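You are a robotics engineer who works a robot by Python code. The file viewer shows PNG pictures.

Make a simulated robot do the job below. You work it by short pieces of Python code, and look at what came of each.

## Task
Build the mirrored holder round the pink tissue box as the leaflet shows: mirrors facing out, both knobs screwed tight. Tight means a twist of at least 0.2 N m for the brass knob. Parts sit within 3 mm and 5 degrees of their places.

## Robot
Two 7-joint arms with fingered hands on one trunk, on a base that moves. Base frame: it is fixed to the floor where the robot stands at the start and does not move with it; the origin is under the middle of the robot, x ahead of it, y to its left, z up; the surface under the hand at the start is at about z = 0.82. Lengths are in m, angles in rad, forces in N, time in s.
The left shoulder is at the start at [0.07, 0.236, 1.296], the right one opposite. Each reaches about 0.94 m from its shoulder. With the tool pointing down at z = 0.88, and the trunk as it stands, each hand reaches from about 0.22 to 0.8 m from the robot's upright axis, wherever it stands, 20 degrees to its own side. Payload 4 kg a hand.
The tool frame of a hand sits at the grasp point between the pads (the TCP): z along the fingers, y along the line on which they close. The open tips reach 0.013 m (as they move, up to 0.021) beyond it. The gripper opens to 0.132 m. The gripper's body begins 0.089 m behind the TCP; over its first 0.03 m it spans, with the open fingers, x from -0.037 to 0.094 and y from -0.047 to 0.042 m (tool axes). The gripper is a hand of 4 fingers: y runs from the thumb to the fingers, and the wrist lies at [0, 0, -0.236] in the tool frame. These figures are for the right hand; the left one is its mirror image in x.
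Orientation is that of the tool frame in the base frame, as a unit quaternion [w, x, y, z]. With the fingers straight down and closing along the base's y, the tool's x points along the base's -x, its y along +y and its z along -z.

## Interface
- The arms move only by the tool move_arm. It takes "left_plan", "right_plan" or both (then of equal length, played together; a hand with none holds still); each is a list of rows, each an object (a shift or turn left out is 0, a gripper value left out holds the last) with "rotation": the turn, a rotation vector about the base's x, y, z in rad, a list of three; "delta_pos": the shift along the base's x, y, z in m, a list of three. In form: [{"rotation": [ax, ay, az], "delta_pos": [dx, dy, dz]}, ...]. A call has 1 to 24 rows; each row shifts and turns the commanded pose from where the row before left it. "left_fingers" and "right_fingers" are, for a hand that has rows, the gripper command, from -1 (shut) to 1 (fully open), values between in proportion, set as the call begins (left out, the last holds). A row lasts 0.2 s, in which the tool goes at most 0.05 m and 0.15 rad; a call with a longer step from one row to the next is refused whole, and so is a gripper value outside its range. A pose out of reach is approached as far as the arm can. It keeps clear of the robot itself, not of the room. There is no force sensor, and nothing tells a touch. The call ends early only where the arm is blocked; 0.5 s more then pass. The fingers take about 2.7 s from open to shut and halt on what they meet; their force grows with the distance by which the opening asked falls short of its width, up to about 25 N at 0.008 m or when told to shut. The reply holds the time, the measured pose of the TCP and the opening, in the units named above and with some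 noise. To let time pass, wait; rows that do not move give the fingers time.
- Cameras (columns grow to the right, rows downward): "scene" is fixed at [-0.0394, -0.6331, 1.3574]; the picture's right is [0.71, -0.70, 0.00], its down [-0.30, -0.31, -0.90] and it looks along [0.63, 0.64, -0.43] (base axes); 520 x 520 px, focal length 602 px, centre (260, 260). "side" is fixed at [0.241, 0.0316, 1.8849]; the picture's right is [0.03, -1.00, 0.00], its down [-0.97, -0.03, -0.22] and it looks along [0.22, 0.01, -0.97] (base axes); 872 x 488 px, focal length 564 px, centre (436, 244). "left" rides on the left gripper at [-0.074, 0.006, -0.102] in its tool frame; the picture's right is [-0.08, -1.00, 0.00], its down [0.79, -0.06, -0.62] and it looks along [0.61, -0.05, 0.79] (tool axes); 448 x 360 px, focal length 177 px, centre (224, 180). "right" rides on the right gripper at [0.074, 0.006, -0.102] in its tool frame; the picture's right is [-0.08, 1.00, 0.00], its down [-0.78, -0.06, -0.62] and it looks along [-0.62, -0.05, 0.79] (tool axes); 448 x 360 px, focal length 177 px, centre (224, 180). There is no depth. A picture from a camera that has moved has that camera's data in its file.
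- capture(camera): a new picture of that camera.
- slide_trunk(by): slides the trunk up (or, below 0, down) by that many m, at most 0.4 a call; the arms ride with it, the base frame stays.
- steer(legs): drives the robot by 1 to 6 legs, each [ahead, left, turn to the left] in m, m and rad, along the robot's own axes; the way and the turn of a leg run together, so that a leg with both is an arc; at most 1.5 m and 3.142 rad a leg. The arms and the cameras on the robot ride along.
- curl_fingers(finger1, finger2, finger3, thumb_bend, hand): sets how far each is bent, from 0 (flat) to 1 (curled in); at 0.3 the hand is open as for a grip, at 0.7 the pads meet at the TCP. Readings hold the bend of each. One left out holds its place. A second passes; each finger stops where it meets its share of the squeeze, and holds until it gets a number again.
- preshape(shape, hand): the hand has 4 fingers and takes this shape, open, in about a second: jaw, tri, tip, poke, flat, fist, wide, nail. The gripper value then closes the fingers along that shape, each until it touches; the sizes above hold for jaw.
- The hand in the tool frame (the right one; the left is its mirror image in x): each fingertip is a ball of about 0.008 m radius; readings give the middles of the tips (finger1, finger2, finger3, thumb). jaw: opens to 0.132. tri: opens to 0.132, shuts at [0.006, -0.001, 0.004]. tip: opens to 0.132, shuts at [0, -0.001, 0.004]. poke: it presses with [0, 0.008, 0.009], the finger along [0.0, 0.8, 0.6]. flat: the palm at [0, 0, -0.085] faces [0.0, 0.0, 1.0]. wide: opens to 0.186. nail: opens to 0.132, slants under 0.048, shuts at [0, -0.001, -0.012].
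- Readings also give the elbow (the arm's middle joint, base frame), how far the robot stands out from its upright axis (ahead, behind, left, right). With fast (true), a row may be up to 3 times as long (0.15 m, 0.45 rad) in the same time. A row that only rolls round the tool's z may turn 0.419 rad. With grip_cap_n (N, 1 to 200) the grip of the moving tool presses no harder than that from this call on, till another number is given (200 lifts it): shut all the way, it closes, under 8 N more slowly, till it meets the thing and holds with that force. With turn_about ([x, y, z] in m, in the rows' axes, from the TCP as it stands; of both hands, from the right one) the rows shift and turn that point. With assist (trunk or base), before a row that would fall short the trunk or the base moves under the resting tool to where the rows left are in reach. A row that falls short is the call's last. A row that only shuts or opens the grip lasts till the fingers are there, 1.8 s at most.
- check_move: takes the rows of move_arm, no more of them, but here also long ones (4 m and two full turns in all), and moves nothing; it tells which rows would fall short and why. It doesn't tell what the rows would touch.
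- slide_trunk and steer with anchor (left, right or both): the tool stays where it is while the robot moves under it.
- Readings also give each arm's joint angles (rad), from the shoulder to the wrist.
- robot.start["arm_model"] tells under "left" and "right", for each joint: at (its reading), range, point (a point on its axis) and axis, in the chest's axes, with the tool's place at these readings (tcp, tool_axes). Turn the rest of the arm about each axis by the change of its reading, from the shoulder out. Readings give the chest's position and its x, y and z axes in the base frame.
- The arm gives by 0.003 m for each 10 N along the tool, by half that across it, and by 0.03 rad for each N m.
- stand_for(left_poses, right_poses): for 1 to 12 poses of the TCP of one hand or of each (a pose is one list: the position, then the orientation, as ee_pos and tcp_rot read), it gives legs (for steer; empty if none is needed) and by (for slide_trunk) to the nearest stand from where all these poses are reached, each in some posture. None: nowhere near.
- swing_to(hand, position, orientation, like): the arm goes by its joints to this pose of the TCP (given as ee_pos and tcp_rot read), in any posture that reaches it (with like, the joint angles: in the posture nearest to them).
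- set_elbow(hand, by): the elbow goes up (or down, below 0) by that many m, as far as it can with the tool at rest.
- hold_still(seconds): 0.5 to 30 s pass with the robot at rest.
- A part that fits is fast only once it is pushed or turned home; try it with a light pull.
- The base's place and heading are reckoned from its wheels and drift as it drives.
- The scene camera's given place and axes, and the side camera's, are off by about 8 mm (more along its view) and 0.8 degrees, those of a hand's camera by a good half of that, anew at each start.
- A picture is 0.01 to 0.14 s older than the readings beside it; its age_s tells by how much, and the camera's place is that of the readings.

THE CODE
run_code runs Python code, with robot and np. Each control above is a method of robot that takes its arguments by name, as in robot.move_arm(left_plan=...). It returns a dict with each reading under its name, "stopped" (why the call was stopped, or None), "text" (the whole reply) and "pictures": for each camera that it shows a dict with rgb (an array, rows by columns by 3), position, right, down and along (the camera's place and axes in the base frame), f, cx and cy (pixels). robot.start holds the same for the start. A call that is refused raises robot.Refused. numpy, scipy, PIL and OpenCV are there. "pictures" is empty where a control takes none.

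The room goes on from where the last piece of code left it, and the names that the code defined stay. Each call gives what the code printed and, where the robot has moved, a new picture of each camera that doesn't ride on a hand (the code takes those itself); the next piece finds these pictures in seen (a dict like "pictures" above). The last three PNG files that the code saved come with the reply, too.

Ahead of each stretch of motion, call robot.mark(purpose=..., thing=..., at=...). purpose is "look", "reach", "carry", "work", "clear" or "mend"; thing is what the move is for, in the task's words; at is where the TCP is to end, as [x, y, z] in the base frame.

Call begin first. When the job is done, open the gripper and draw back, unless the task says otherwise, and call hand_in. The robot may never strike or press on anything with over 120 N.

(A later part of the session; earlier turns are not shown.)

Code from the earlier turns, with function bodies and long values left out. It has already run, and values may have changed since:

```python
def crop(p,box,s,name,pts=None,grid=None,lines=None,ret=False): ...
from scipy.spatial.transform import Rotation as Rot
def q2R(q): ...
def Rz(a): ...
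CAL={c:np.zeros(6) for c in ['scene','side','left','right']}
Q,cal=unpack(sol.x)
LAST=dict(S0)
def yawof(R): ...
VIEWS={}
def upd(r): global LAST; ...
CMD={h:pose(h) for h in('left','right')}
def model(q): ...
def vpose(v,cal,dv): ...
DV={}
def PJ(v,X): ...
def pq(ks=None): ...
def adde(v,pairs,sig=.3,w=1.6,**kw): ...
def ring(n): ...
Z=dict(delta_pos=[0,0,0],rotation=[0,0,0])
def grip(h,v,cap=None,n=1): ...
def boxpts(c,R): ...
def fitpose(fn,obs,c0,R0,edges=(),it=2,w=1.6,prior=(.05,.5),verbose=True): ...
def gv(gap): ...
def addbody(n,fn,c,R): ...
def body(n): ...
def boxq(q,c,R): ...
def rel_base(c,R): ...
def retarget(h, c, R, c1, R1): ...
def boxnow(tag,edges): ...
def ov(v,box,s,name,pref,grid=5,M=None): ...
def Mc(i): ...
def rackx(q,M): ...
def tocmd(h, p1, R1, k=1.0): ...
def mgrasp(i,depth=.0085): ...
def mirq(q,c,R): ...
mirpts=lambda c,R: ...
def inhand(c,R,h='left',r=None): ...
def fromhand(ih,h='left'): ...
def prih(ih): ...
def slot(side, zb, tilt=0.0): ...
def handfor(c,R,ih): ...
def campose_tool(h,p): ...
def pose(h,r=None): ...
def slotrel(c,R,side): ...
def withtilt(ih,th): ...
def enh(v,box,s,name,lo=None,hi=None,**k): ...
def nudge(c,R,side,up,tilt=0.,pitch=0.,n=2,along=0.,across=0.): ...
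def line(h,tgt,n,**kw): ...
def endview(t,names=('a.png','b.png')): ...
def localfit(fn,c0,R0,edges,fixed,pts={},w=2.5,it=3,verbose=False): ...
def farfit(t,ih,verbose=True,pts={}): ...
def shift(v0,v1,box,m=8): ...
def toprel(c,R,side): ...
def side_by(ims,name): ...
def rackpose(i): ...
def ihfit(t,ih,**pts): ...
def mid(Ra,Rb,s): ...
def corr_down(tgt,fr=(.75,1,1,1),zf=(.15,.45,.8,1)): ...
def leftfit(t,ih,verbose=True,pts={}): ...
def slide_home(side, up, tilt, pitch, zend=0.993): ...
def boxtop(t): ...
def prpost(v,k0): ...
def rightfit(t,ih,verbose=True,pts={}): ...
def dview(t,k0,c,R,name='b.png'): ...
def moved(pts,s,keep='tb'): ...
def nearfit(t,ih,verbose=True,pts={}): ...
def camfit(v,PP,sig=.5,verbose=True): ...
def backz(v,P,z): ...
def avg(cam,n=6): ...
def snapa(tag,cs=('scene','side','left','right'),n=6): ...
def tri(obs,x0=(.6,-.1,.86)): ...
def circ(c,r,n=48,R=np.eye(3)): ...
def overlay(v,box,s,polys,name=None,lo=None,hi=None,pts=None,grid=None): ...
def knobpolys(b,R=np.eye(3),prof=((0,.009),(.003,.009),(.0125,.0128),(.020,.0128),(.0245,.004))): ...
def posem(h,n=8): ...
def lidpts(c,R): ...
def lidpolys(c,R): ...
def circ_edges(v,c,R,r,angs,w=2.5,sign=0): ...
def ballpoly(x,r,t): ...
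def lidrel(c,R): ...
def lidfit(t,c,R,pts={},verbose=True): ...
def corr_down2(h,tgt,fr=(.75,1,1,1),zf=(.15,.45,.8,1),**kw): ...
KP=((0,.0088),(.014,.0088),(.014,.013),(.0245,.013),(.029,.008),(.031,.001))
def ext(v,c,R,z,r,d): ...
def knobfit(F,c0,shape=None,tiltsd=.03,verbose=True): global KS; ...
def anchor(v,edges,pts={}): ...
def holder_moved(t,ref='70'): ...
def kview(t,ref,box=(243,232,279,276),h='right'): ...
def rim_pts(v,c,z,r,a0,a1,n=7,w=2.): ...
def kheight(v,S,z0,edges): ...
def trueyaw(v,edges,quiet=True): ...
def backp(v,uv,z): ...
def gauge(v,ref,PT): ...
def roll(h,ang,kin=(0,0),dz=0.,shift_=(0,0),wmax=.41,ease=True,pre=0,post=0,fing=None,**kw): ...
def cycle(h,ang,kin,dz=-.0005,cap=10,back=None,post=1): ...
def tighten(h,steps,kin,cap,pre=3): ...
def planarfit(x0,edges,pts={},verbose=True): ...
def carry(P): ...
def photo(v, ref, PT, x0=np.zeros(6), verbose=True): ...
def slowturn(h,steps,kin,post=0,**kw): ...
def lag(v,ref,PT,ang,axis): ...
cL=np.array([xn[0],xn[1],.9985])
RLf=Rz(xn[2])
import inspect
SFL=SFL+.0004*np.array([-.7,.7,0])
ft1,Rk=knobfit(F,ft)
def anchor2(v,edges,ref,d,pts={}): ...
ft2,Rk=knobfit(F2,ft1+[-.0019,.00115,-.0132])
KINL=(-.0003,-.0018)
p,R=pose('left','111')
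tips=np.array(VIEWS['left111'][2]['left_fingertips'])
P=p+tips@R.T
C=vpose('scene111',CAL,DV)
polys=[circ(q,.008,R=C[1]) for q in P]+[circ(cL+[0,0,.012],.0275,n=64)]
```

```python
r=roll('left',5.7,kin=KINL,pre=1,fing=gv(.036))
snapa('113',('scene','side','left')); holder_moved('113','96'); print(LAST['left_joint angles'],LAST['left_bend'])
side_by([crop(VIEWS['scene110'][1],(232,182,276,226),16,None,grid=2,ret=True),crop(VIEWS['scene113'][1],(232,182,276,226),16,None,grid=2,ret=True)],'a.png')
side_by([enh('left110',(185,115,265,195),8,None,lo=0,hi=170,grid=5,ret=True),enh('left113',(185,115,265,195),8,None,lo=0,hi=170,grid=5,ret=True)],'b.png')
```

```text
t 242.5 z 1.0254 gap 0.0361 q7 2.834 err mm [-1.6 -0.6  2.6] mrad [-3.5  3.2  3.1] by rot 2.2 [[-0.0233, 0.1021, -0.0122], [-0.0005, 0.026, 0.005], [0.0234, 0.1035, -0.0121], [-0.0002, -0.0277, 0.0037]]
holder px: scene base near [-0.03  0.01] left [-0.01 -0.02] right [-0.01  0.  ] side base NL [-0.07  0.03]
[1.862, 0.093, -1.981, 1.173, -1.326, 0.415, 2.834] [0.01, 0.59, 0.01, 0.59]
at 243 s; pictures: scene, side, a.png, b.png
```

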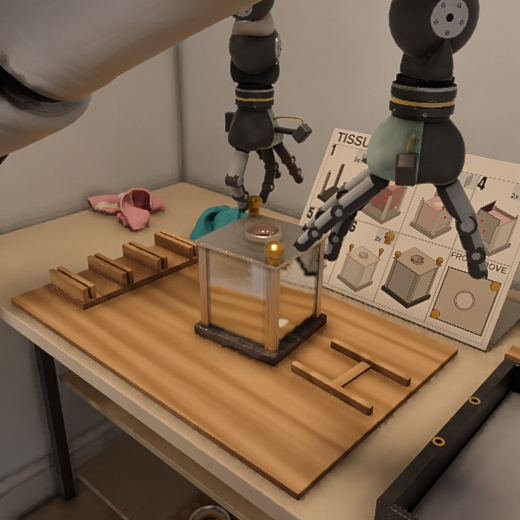

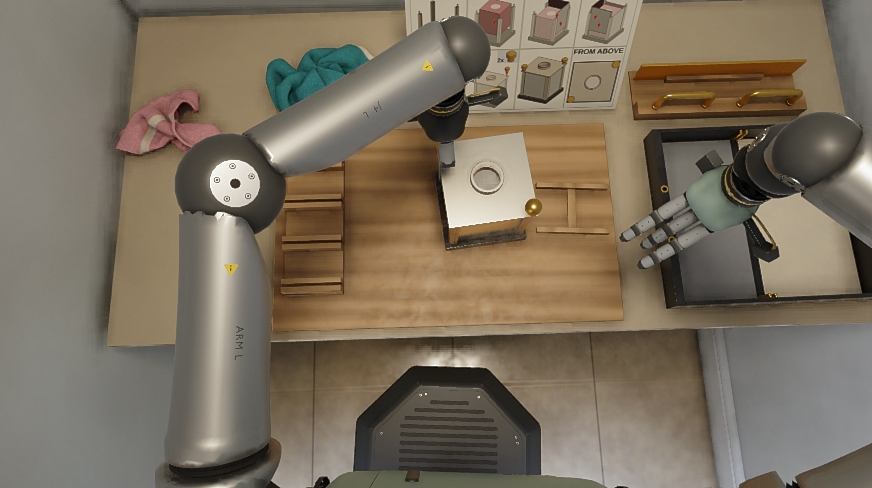

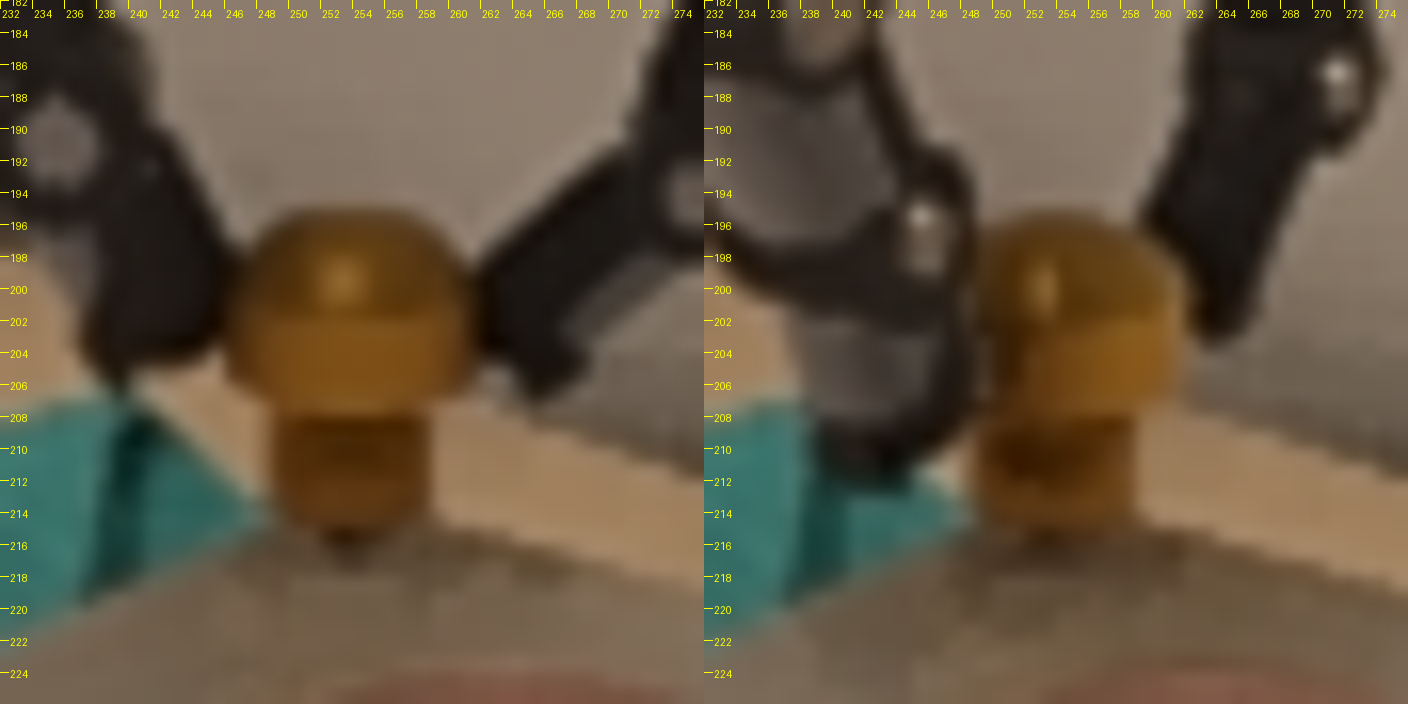

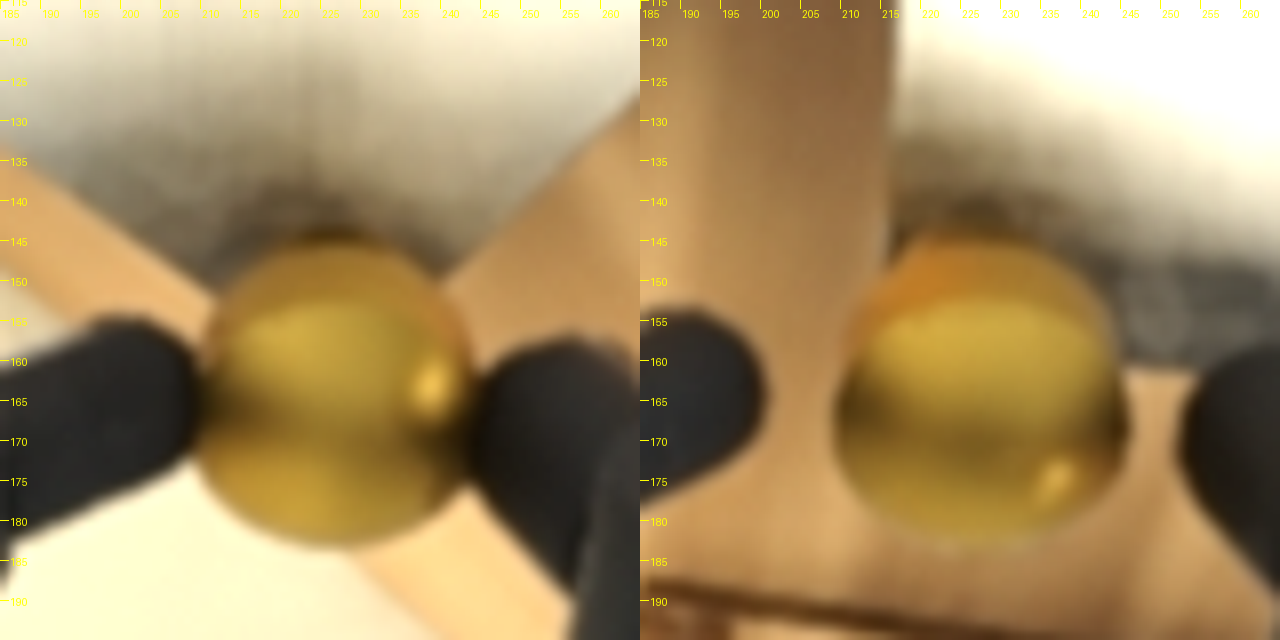

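```python
r=roll('left',-5.7,kin=KINL,dz=-.0004,pre=2,fing=gv(.017),grip_cap_n=10)
snapa('114',('scene','side','left'),n=3); holder_moved('114','96'); print(LAST['left_bend'])
r=roll('left',5.7,kin=KINL,pre=1,fing=gv(.036))
snapa('115',('scene','side','left')); holder_moved('115','96'); print(LAST['left_joint angles'],LAST['left_bend'])
print('knob shift',shift('scene113','scene115',(251,193,263,209)), 'hand',shift('left113','left115',(205,143,250,186)))
side_by([crop(VIEWS['scene113'][1],(232,182,276,226),16,None,grid=2,ret=True),crop(VIEWS['scene115'][1],(232,182,276,226),16,None,grid=2,ret=True)],'a.png')
side_by([enh('left114',(185,115,265,195),8,None,lo=0,hi=170,grid=5,ret=True),enh('left115',(185,115,265,195),8,None,lo=0,hi=170,grid=5,ret=True)],'b.png')
```

```text
t 247.2 z 1.0231 gap 0.0229 q7 -2.635 err mm [-0.3 -0.6  0.7] mrad [-4.7 -0.1 -7.7] by rot -5.6 [[-0.0233, 0.0771, 0.0035], [0.0005, 0.0194, 0.0046], [0.0228, 0.0769, 0.0029], [0.0006, -0.021, 0.0033]]
holder px: scene base near [ 0.02 -0.02] left [ 0.08 -0.03] right [-0.01  0.  ] side base NL [-0.12  0.04]
[0.27, 0.64, 0.27, 0.63]
t 251.7 z 1.0254 gap 0.0367 q7 2.84 err mm [-2.1  0.2  3. ] mrad [-4.8  0.2  4. ] by rot 5.0 [[-0.0228, 0.1021, -0.012], [-0.0004, 0.0267, 0.0053], [0.0224, 0.1008, -0.0115], [-0.0007, -0.0281, 0.0032]]
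holder px: scene base near [-0.01  0.02] left [-0.02 -0.01] right [-0.02 -0.  ] side base NL [-0.09  0.04]
[1.859, 0.101, -1.979, 1.185, -1.318, 0.407, 2.84] [0.01, 0.59, 0.02, 0.59]
knob shift [-0.1937  0.527 ] hand [-0.4123 -0.0115]
at 252 s; pictures: scene, side, a.png, b.png
```

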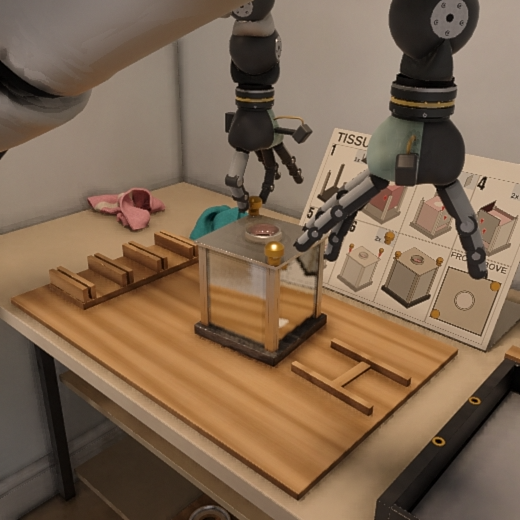

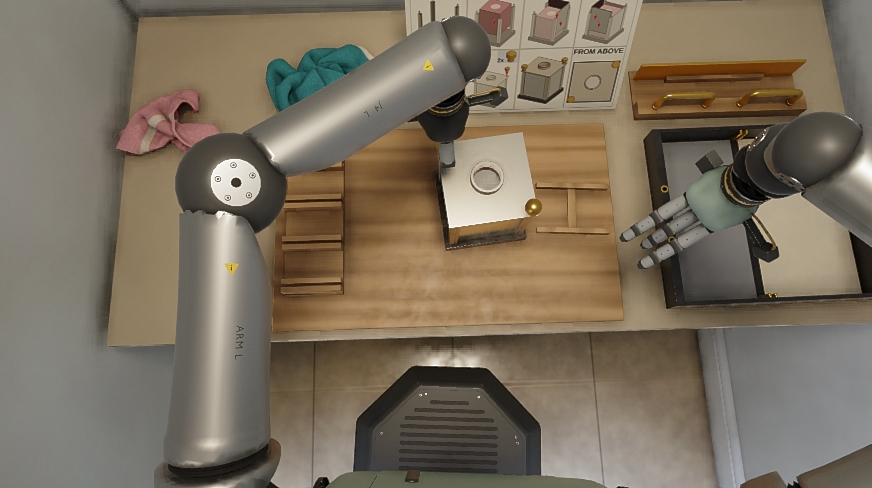

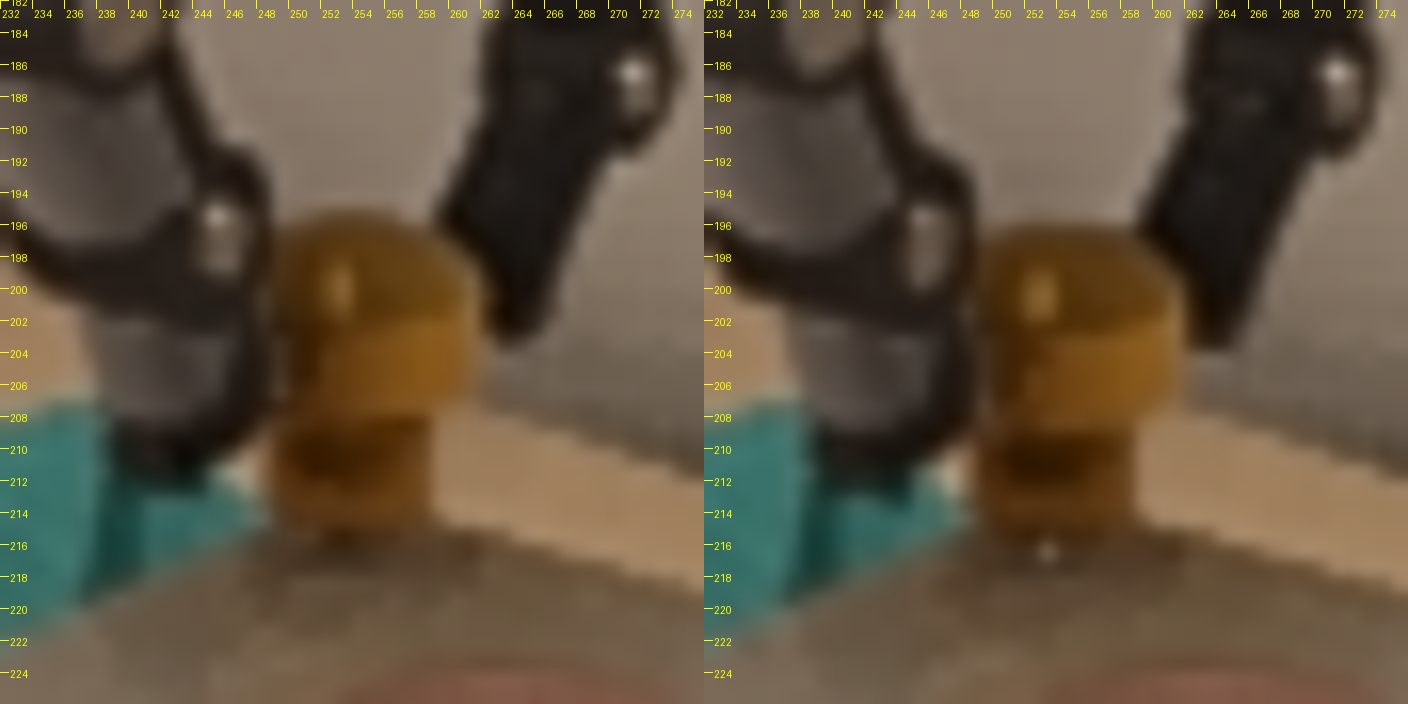

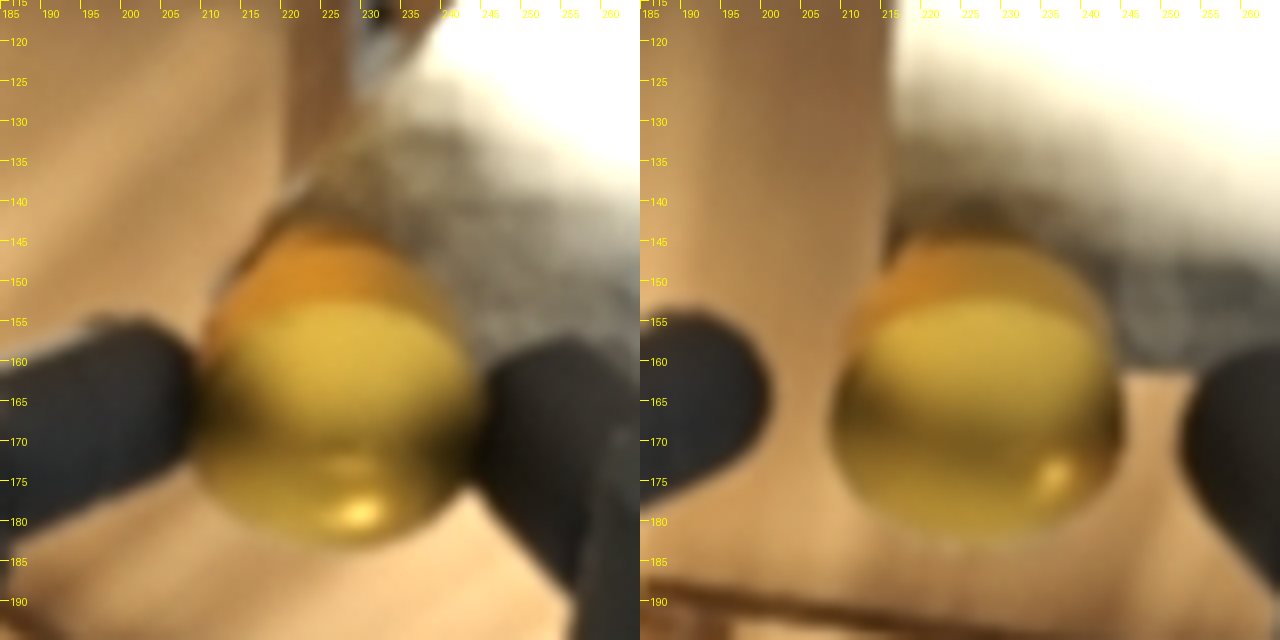

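```python
def lstroke(tag1,tag2,prev,ang=5.7,dz=0.):
    r=roll('left',-ang,kin=KINL,dz=dz,pre=2,fing=gv(.017),grip_cap_n=10)
    snapa(tag1,('scene','side','left'),n=3); holder_moved(tag1,'96')
    hm=shift('side96','side'+tag1,(434,236,452,254))
    if np.abs(hm).max()>.6 or r['stopped']: print('holder moved, stop'); return
    r=roll('left',ang,kin=KINL,pre=1,fing=gv(.036))
    snapa(tag2,('scene','side','left')); holder_moved(tag2,'96')
    print('knob shift',shift('scene'+prev,'scene'+tag2,(251,193,263,209)),'total',shift('scene113','scene'+tag2,(251,193,263,209)), 'hand',shift('left113','left'+tag2,(205,143,250,186)))
    side_by([crop(VIEWS['scene'+prev][1],(232,182,276,226),16,None,grid=2,ret=True),crop(VIEWS['scene'+tag2][1],(232,182,276,226),16,None,grid=2,ret=True)],'a.png')
    side_by([enh('left'+tag1,(185,115,265,195),8,None,lo=0,hi=170,grid=5,ret=True),enh('left'+tag2,(185,115,265,195),8,None,lo=0,hi=170,grid=5,ret=True)],'b.png')
lstroke('116','117','115')
```

```text
t 256.3 z 1.0249 gap 0.0213 q7 -2.625 err mm [-0.9 -1.5  2.5] mrad [ 2.7 -0.9 -3.2] by rot -5.6 [[-0.0232, 0.0772, 0.0029], [-0.0001, 0.0181, 0.0055], [0.0221, 0.0778, 0.0022], [-0.0004, -0.0199, 0.0031]]
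holder px: scene base near [-0.    0.03] left [0.06 0.  ] right [-0.03  0.02] side base NL [-0.13  0.05]
t 260.8 z 1.0242 gap 0.0358 q7 2.84 err mm [-0.3 -0.3  1.8] mrad [ 0.2 -1.3  2.7] by rot 2.2 [[-0.0229, 0.1017, -0.0124], [-0.0001, 0.0255, 0.0049], [0.0229, 0.1024, -0.0118], [0.0004, -0.0273, 0.0042]]
holder px: scene base near [0.01 0.05] left [-0.04 -0.01] right [-0.03 -0.  ] side base NL [-0.11  0.05]
knob shift [-0.127   0.2517] total [-0.307   0.7974] hand [-0.0725 -1.4779]
at 261 s; pictures: scene, side, a.png, b.png
```

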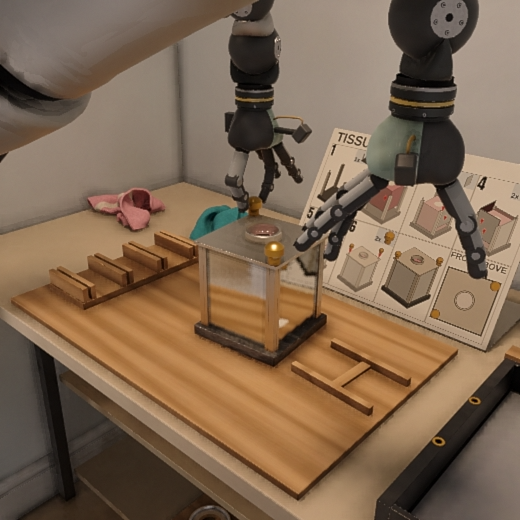

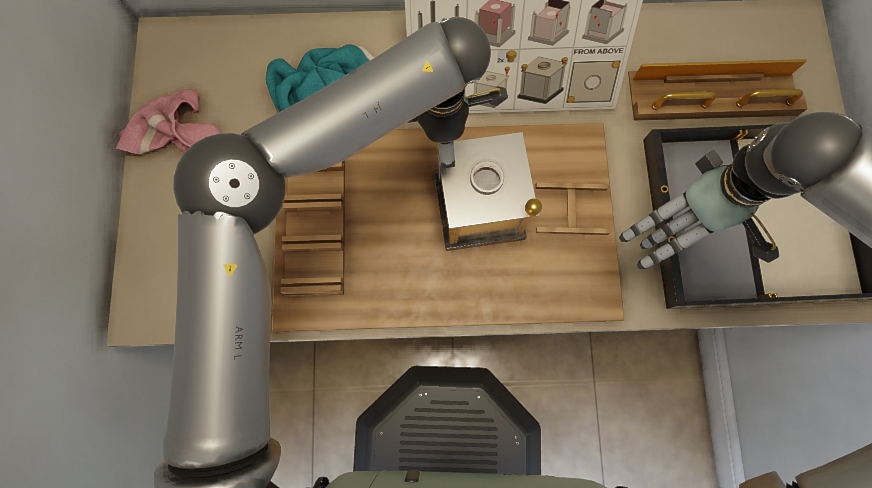

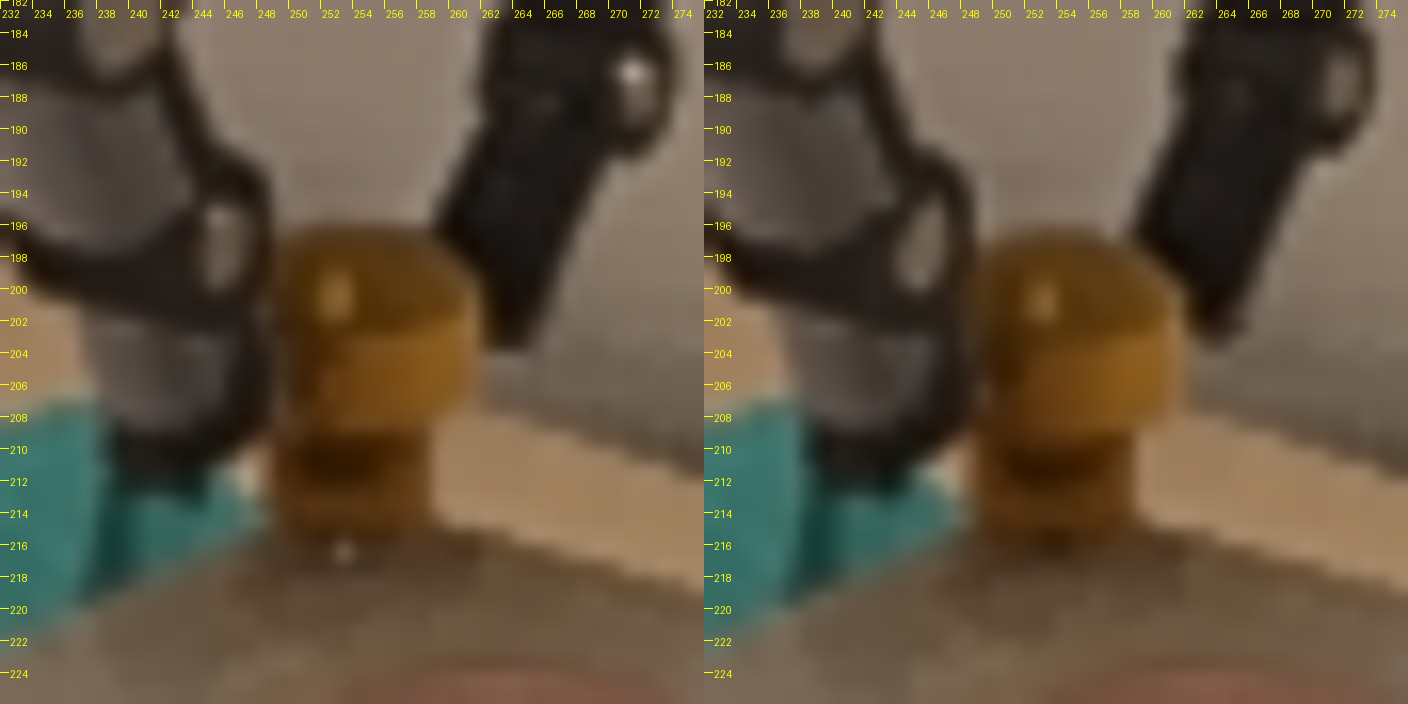

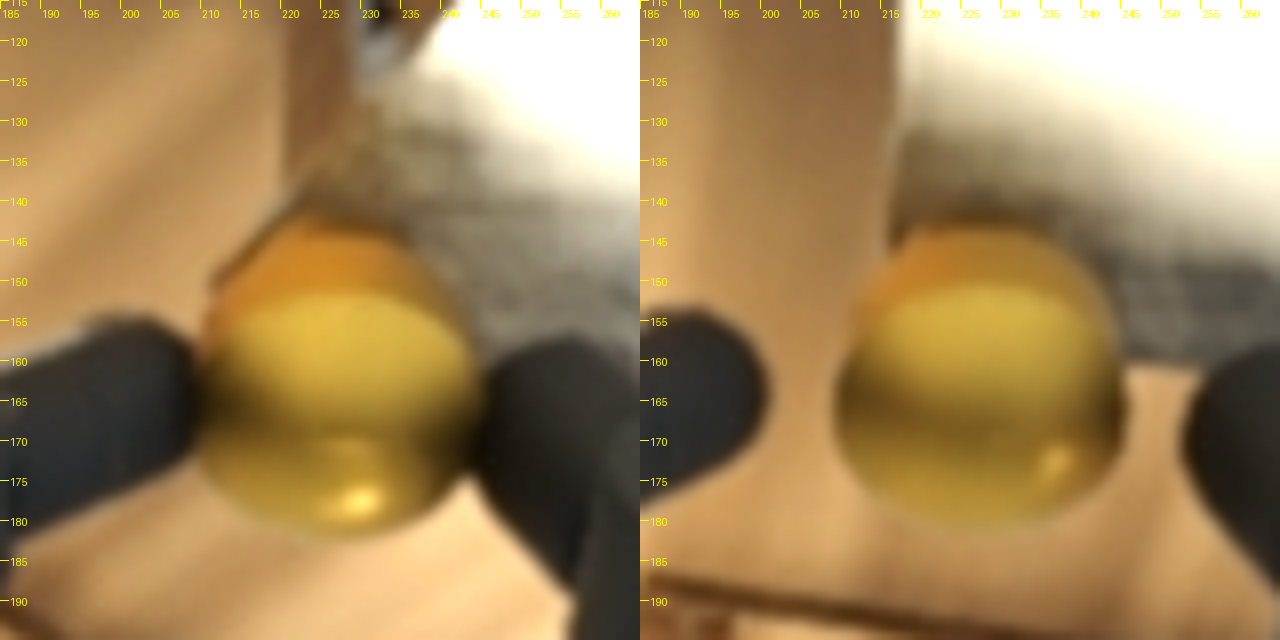

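```python
def roll2(h,ang,kin,pre_d=(0,0,0),dz=0.,pre=2,post=0,fing=None,wmax=.41,**kw):
    p,R=CMD[h]; n=int(np.ceil(abs(ang)/wmax))+(1 if abs(ang)>2*wmax else 0); w=np.ones(n)
    if n>2: w[0]=w[-1]=.5
    w/=w.sum(); off=R@[kin[0],kin[1],0]; off[2]=0
    rows=[dict(delta_pos=list(pre_d),rotation=[0,0,0])]+[Z]*(pre-1)+[dict(delta_pos=[0,0,dz*f],rotation=[0,0,ang*f]) for f in w]+[Z]*post
    if fing is not None: kw[h+'_fingers']=fing
    r=upd(robot.move_arm(**{h+'_plan':rows},turn_about=off.tolist(),**kw))
    CMD[h]=(p+pre_d+off-Rz(ang)@off+[0,0,dz],Rz(ang)@R); pm,Rm=pose(h)
    print('t',r['clock'],'z',pm[2].round(4),'gap',r[h+'_finger_gap'],'q7',r[h+'_joint angles'][6],'err mm',(1e3*(pm-CMD[h][0])).round(1),'mrad',(1e3*Rot.from_matrix(Rm@CMD[h][1].T).as_rotvec()).round(1),r[h+'_fingertips'],r['stopped'])
    return r
r=roll2('left',-5.7,KINL,pre_d=np.array([0,0,-.0008]).tolist(),dz=-.0003,pre=3,fing=gv(.017),grip_cap_n=10,post=1)
snapa('118',('scene','side','left')); holder_moved('118','96')
side_by([crop(VIEWS['scene116'][1],(232,182,276,226),16,None,grid=2,ret=True),crop(VIEWS['scene118'][1],(232,182,276,226),16,None,grid=2,ret=True)],'a.png')
side_by([enh('left116',(185,115,265,195),8,None,lo=0,hi=170,grid=5,ret=True),enh('left118',(185,115,265,195),8,None,lo=0,hi=170,grid=5,ret=True)],'b.png')
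crop(VIEWS['left118'][1],(0,0,448,360),2.2,'c.png',grid=20)
```

```text
t 265.6 z 1.0232 gap 0.0209 q7 -2.623 err mm [-1.1  0.3  1.9] mrad [-0.6 -4.2 -5.5] [[-0.023, 0.0889, -0.0007], [0.0003, 0.0178, 0.0045], [0.0227, 0.0787, 0.0043], [-0.0002, -0.0207, 0.004]] None
holder px: scene base near [0.04 0.04] left [0.02 0.02] right [-0.03  0.01] side base NL [-0.12  0.07]
at 266 s; pictures: scene, side, a.png, b.png, c.png
```

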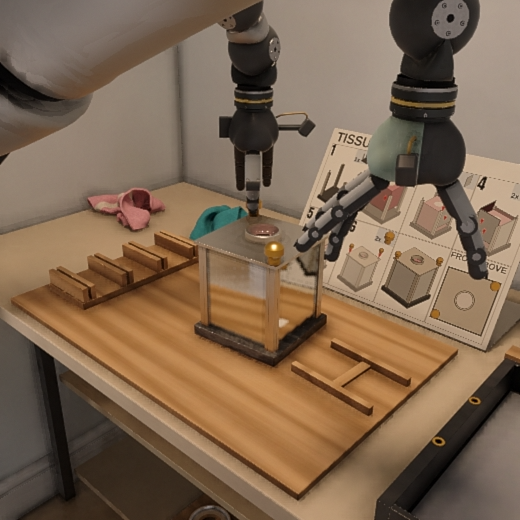

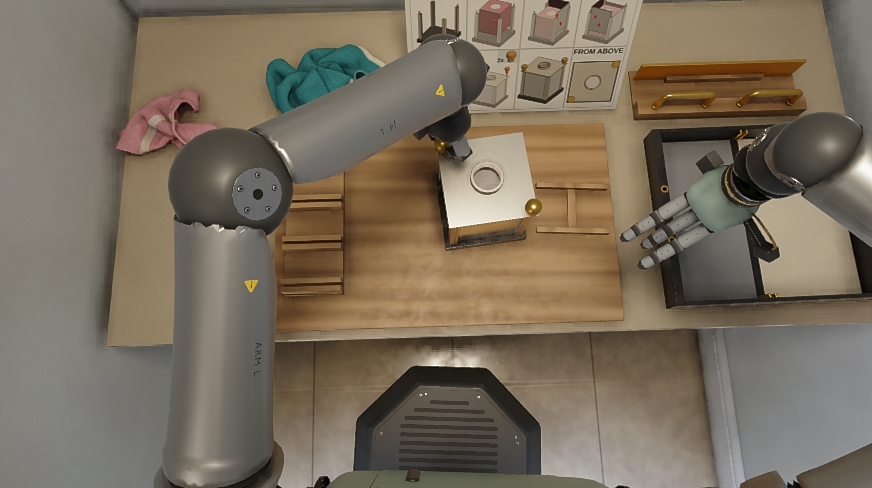

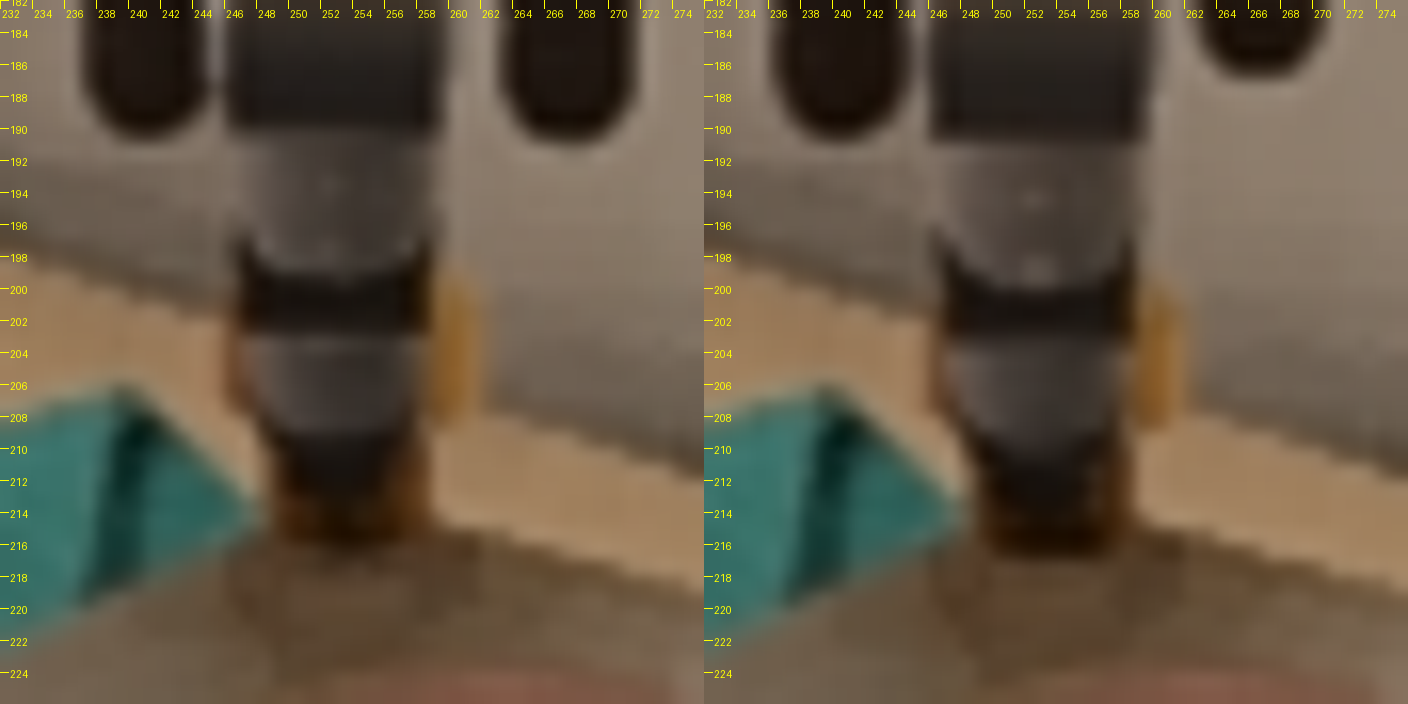

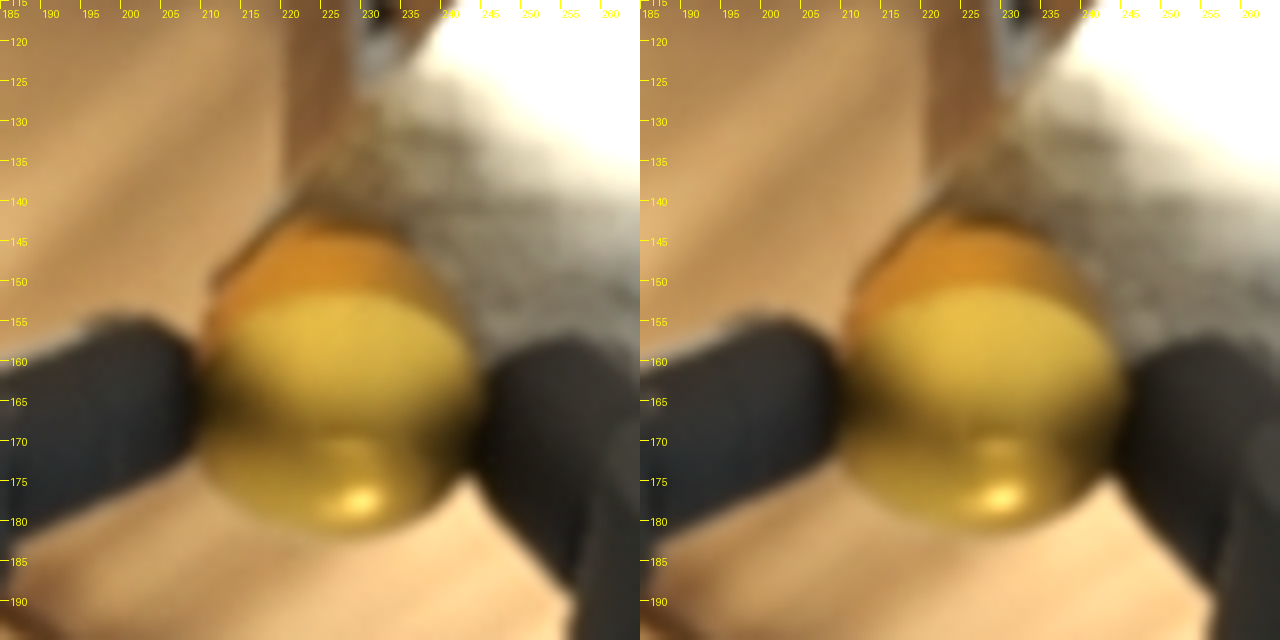

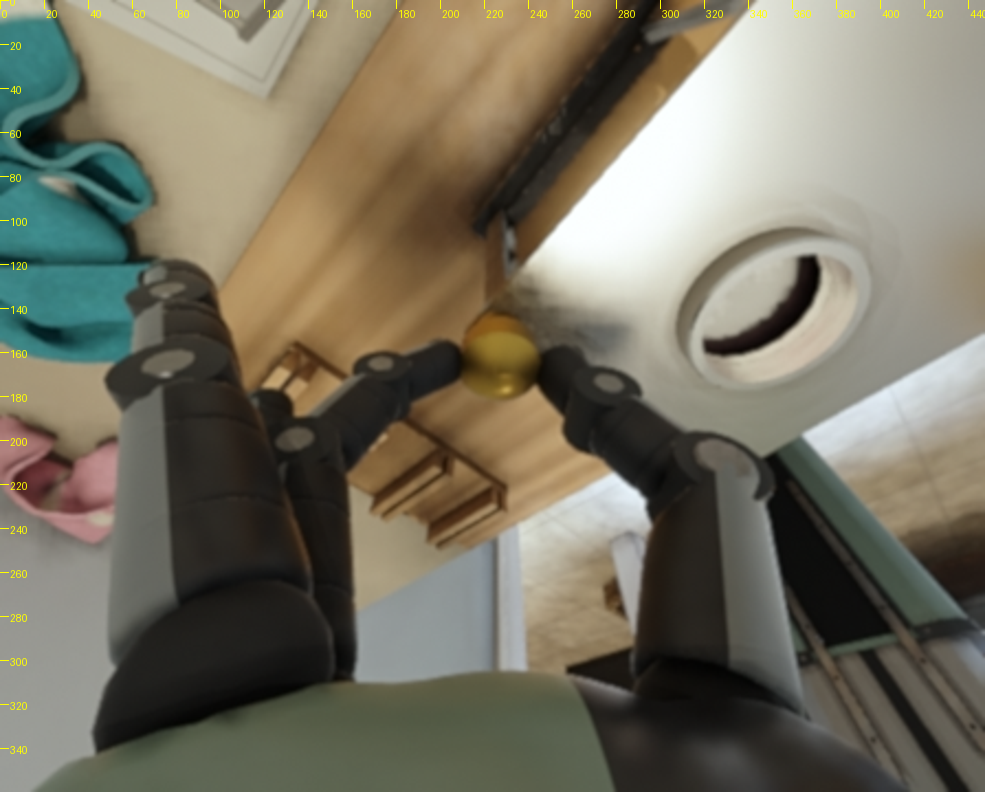

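```python
M=model(Q); print({k:v.round(4) for k,v in M.items() if k[0]=='B'} )
ZB=min(v[2] for v in M.values()); print(ZB)
PTL=[((305,95,400,180),1.006),((110,60,200,130),ZB),((0,10,70,115),.83),((115,150,150,175),ZB+.015),((170,200,235,250),ZB+.015),((225,5,330,95),.9)]
PTL=PTL[:3]+PTL[4:5]
for v in ('left114','left116','left118'): photo(v,'left112',PTL)
```

```text
{'B8tFL': array([0.6131, 0.0259, 1.1444]), 'B8bFL': array([0.6157, 0.0241, 1.0192]), 'B8tFR': array([ 0.6194, -0.0853,  1.1462]), 'B8bFR': array([ 0.6221, -0.0872,  1.021 ]), 'B8tNL': array([0.5015, 0.0195, 1.1421]), 'B8bNL': array([0.5041, 0.0177, 1.0169]), 'B8tNR': array([ 0.5078, -0.0917,  1.1439]), 'B8bNR': array([ 0.5105, -0.0936,  1.0187]), 'B11tFL': array([0.6099, 0.0281, 0.979 ]), 'B11bFL': array([0.6099, 0.0281, 0.8538]), 'B11tFR': array([ 0.6191, -0.083 ,  0.979 ]), 'B11bFR': array([ 0.6191, -0.0829,  0.8538]), 'B11tNL': array([0.4985, 0.0189, 0.979 ]), 'B11bNL': array([0.4985, 0.0189, 0.8538]), 'B11tNR': array([ 0.5077, -0.0922,  0.979 ]), 'B11bNR': array([ 0.5077, -0.0922,  0.8538])}
0.8335594427617412
left114 vs left112 cam shift mm [-0.5   0.58 -1.82] turn mrad [-1.4 -2.4  3.7] rms 0.239
left116 vs left112 cam shift mm [ 0.39  1.55 -1.68] turn mrad [-0.9  1.9 17.4] rms 0.224
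left118 vs left112 cam shift mm [-0.19  1.85 -2.31] turn mrad [-1.4 -0.9 15.8] rms 0.092
at 266 s; pictures: none, as the robot has not moved
```

```python
r=upd(robot.move_arm(left_plan=[Z,Z],left_fingers=gv(.036))); print(r['clock'],r['left_finger_gap'],r['left_joint angles'])
snapa('119',('scene','side','left'))
x=photo('left119','left118',PTL)
for k in range(len(PTL)): photo('left119','left118',PTL[:k]+PTL[k+1:])
side_by([enh('left118',(185,115,265,195),8,None,lo=0,hi=170,grid=5,ret=True),enh('left119',(185,115,265,195),8,None,lo=0,hi=170,grid=5,ret=True)],'b.png')
side_by([crop(VIEWS['scene118'][1],(232,182,276,226),16,None,grid=2,ret=True),overlay('scene119',(232,182,276,226),16,[circ([SFL[0],SFL[1],.9985],.0088)],None,grid=2)],'a.png')
```

```text
267.2 0.0354 [2.053, 0.012, -2.342, 1.309, -0.932, 0.646, -2.618]
left119 vs left118 cam shift mm [-1.14 -0.52  0.3 ] turn mrad [  0.7  -0.  -16.3] rms 0.094
left119 vs left118 cam shift mm [-0.82 -0.91  0.04] turn mrad [  1.8   0.4 -15.7] rms 0.106
left119 vs left118 cam shift mm [-1.14 -0.53  0.29] turn mrad [  0.8   0.1 -16.3] rms 0.074
left119 vs left118 cam shift mm [-0.89 -0.63 -0.08] turn mrad [ -0.    2.4 -17.9] rms 0.104
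left119 vs left118 cam shift mm [-1.41 -0.13  0.43] turn mrad [ -1.3  -1.9 -15. ] rms 0.089
at 267 s; pictures: scene, side, b.png, a.png
```

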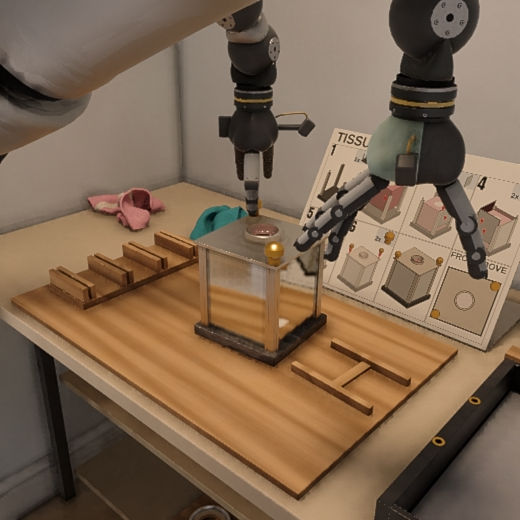

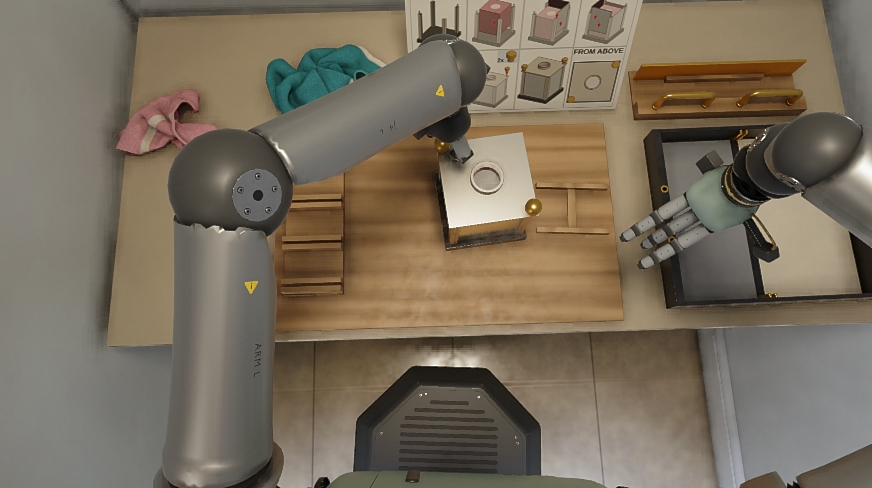

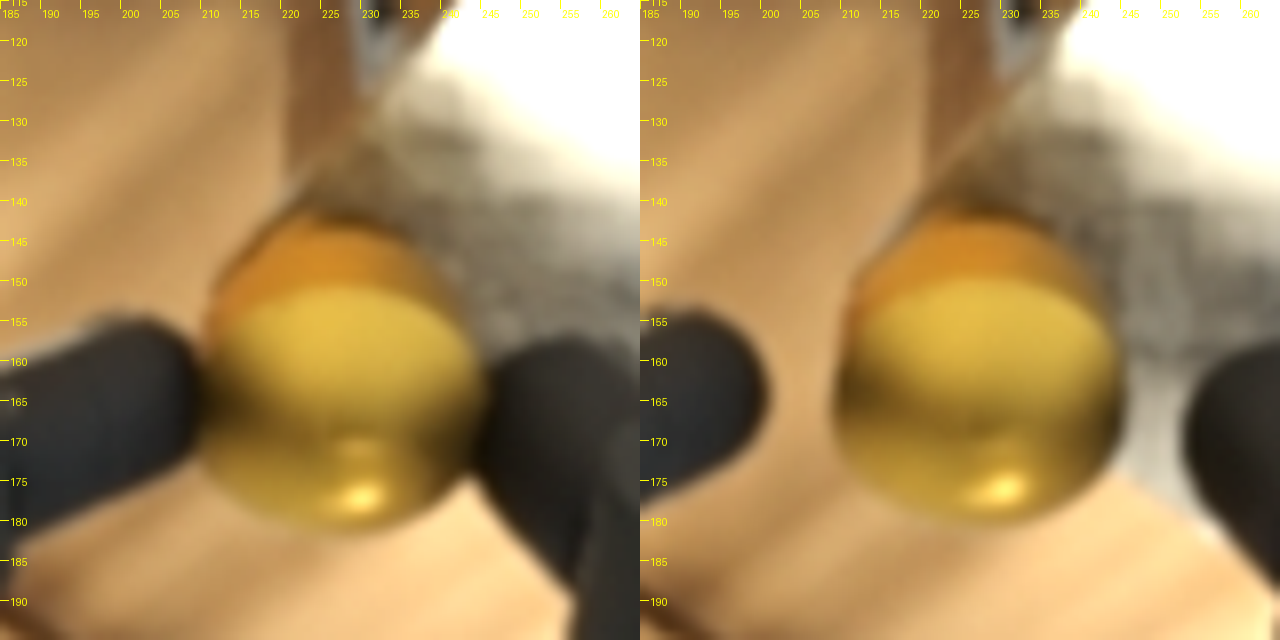

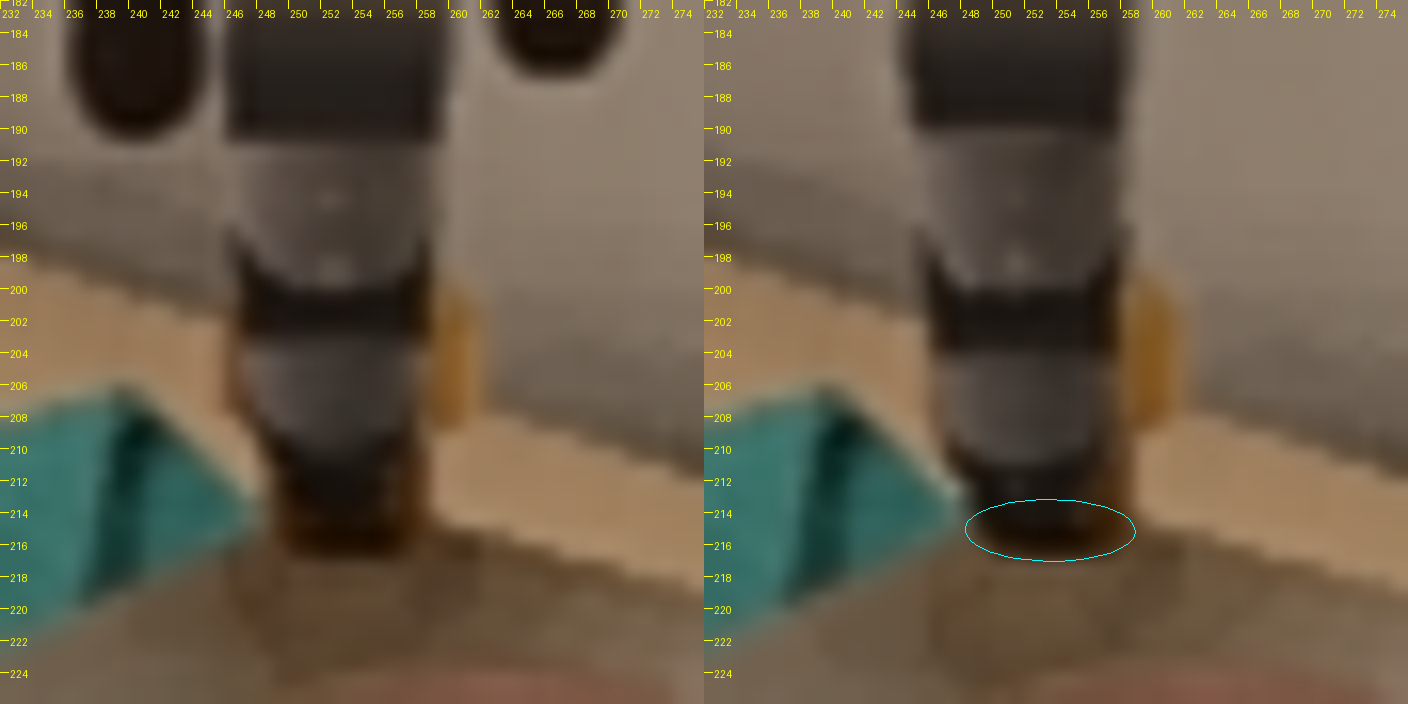

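```python
for t in ('112','114','116','118','119'):
    p,R=pose('left',t); L=VIEWS['left'+t][2]
    print(t,(1e3*(yawof(R)+.8)).round(1),(1e3*(yawof(q2R(L['left_tcp_rot']))+.8)).round(1),L['left_joint angles'],L['clock'],VIEWS['left'+t][1].get('age_s'))
for k in VIEWS:
    if k.startswith('right') and k[5:].isdigit() and int(k[5:])>=70:
        L=VIEWS[k][2]; p,R=pose('right',k[5:]); print(k,L['clock'],round(yawof(R),4),round(yawof(q2R(L['right_tcp_rot'])),4),L['right_finger_gap'],L['right_joint angles'][6],p.round(4))
```

```text
112 -7.5 -10.0 [2.054, 0.01, -2.332, 1.299, -0.951, 0.651, -2.639] 237.9 0.121
114 -7.7 -5.6 [2.053, 0.017, -2.334, 1.307, -0.941, 0.648, -2.635] 247.2 0.127
116 -3.2 -5.6 [2.056, 0.009, -2.344, 1.306, -0.932, 0.653, -2.625] 256.3 0.117
118 -5.5 -5.6 [2.054, 0.012, -2.346, 1.311, -0.929, 0.648, -2.623] 265.6 0.107
119 2.2 3.3 [2.053, 0.012, -2.342, 1.309, -0.932, 0.646, -2.618] 267.2 0.122
right70 145.0 2.9005 2.9031 0.1308 -2.157 [ 0.6943 -0.2119  0.9554]
right71 147.3 2.9001 2.9031 0.0355 -2.199 [ 0.693  -0.2109  0.8582]
right72 149.5 2.9018 2.9031 0.0245 -2.196 [ 0.6933 -0.2123  0.8576]
right73 152.9 -2.328 -2.3271 0.0245 -2.517 [ 0.5008 -0.1005  1.0517]
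right74 153.9 -2.3288 -2.3271 0.0245 -2.519 [ 0.5025 -0.1027  1.0335]
right75 155.0 -2.3291 -2.3271 0.0245 -2.517 [ 0.4999 -0.1026  1.0276]
right76 155.7 -2.3298 -2.3297 0.0245 -2.515 [ 0.5013 -0.1023  1.025 ]
right77 156.1 -2.3288 -2.3297 0.0246 -2.519 [ 0.5014 -0.1024  1.0247]
right78 159.2 -1.2468 -1.2442 0.0249 2.655 [ 0.5007 -0.1005  1.0238]
right79 164.2 -1.9818 -1.9795 0.0396 -2.789 [ 0.5004 -0.1026  1.0247]
right80 168.4 0.0964 0.098 0.0248 1.323 [ 0.4977 -0.1011  1.0228]
right81 172.8 -1.9803 -1.9811 0.0353 -2.775 [ 0.5007 -0.1031  1.024 ]
right82 177.3 0.0981 0.098 0.0236 1.325 [ 0.4983 -0.1008  1.0245]
right83 185.9 0.0927 0.094 0.0237 1.321 [ 0.4975 -0.1017  1.0218]
right84 194.0 0.0959 0.096 0.024 1.323 [ 0.4998 -0.1015  1.021 ]
right85 202.2 0.0983 0.1 0.023 1.325 [ 0.498  -0.1008  1.0215]
right86 203.6 0.1029 0.104 0.0355 1.321 [ 0.4977 -0.1012  1.021 ]
right87 206.4 -1.9803 -1.9822 0.0357 -2.768 [ 0.5012 -0.1022  1.0204]
right88 210.3 0.097 0.098 0.0227 1.312 [ 0.4981 -0.1003  1.0224]
right89 216.7 0.0908 0.094 0.0021 1.319 [ 0.494  -0.1055  1.0203]
right90 218.2 0.102 0.104 0.0471 1.312 [ 0.4992 -0.1024  1.0215]
right91 219.8 0.7008 0.7023 0.0466 0.672 [ 0.5125 -0.114   1.0201]
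right92 221.0 0.7006 0.7004 0.0235 0.679 [ 0.5115 -0.1122  1.0209]
right93 222.1 0.6243 0.6239 0.0234 0.75 [ 0.5113 -0.1114  1.0213]
right94 223.3 0.5471 0.5467 0.0233 0.831 [ 0.5107 -0.1112  1.0211]
right95 225.0 0.5431 0.5404 0.0412 0.838 [ 0.5111 -0.111   1.0207]
right96 227.3 0.5413 0.5404 0.1315 0.379 [ 0.4801 -0.3301  1.089 ]
at 267 s; pictures: none, as the robot has not moved
```

```python
def toolof(v):
    t,R,_=vpose(v,CAL,DV); t0,R0,_=vpose(v,CAL,{}); h='left' if v.startswith('left') else 'right'
    p,Rt=pose(h,v[len(h):]); dR=R@R0.T
    return t+dR@(p-t0),dR@Rt
anchor('left119',['LtFL LtNL .9 1.0','LtFL LtFR .15 .8','LtNL LtNR .3 .9'][1:])
anchor('left117',['LtFL LtNL .15 .5','LtFL LtFR .15 .8'])
overlay('left119',(150,0,448,240),3.5,lidpolys(cL,RLf)+knobpolys([SFL[0],SFL[1],.9988],prof=KP),'a.png')
overlay('left117',(150,0,448,240),3.5,lidpolys(cL,RLf)+knobpolys([SFL[0],SFL[1],.9995],prof=KP),'b.png')
for v,f in (('left107',ft1),('left108',ft2),('left110',[SFL[0],SFL[1],1.0016]),('left117',[SFL[0],SFL[1],.9995]),('left119',[SFL[0],SFL[1],.9988])):
    p,R=toolof(v); print(v,p,(1e3*R.T@(np.array(f)-p)).round(2))
print(CMD['left'][0])
```

```text
left119 dv [ 0.0001  0.      0.0006 -0.0002  0.0007  0.0007] [-0.1 -0.   0.   0.2 -0.1 -0.1 -0.   0.1]
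left117 dv [-0.0003  0.0015  0.0006  0.0002 -0.      0.0001] [-0.2 -0.1 -0.2  0.4 -0.   0. ]
left107 [0.6211 0.0363 1.0499] [ 1.02 -1.16 25.94]
left108 [0.6189 0.0384 1.037 ] [ 1.32 -1.2  26.51]
left110 [0.6197 0.038  1.0277] [ 0.34 -0.89 26.11]
left117 [0.62   0.0406 1.0248] [-1.5  -1.17 25.28]
left119 [0.6184 0.0406 1.0239] [-1.74 -0.69 25.07]
[0.62   0.0402 1.0213]
at 267 s; pictures: a.png, b.png
```

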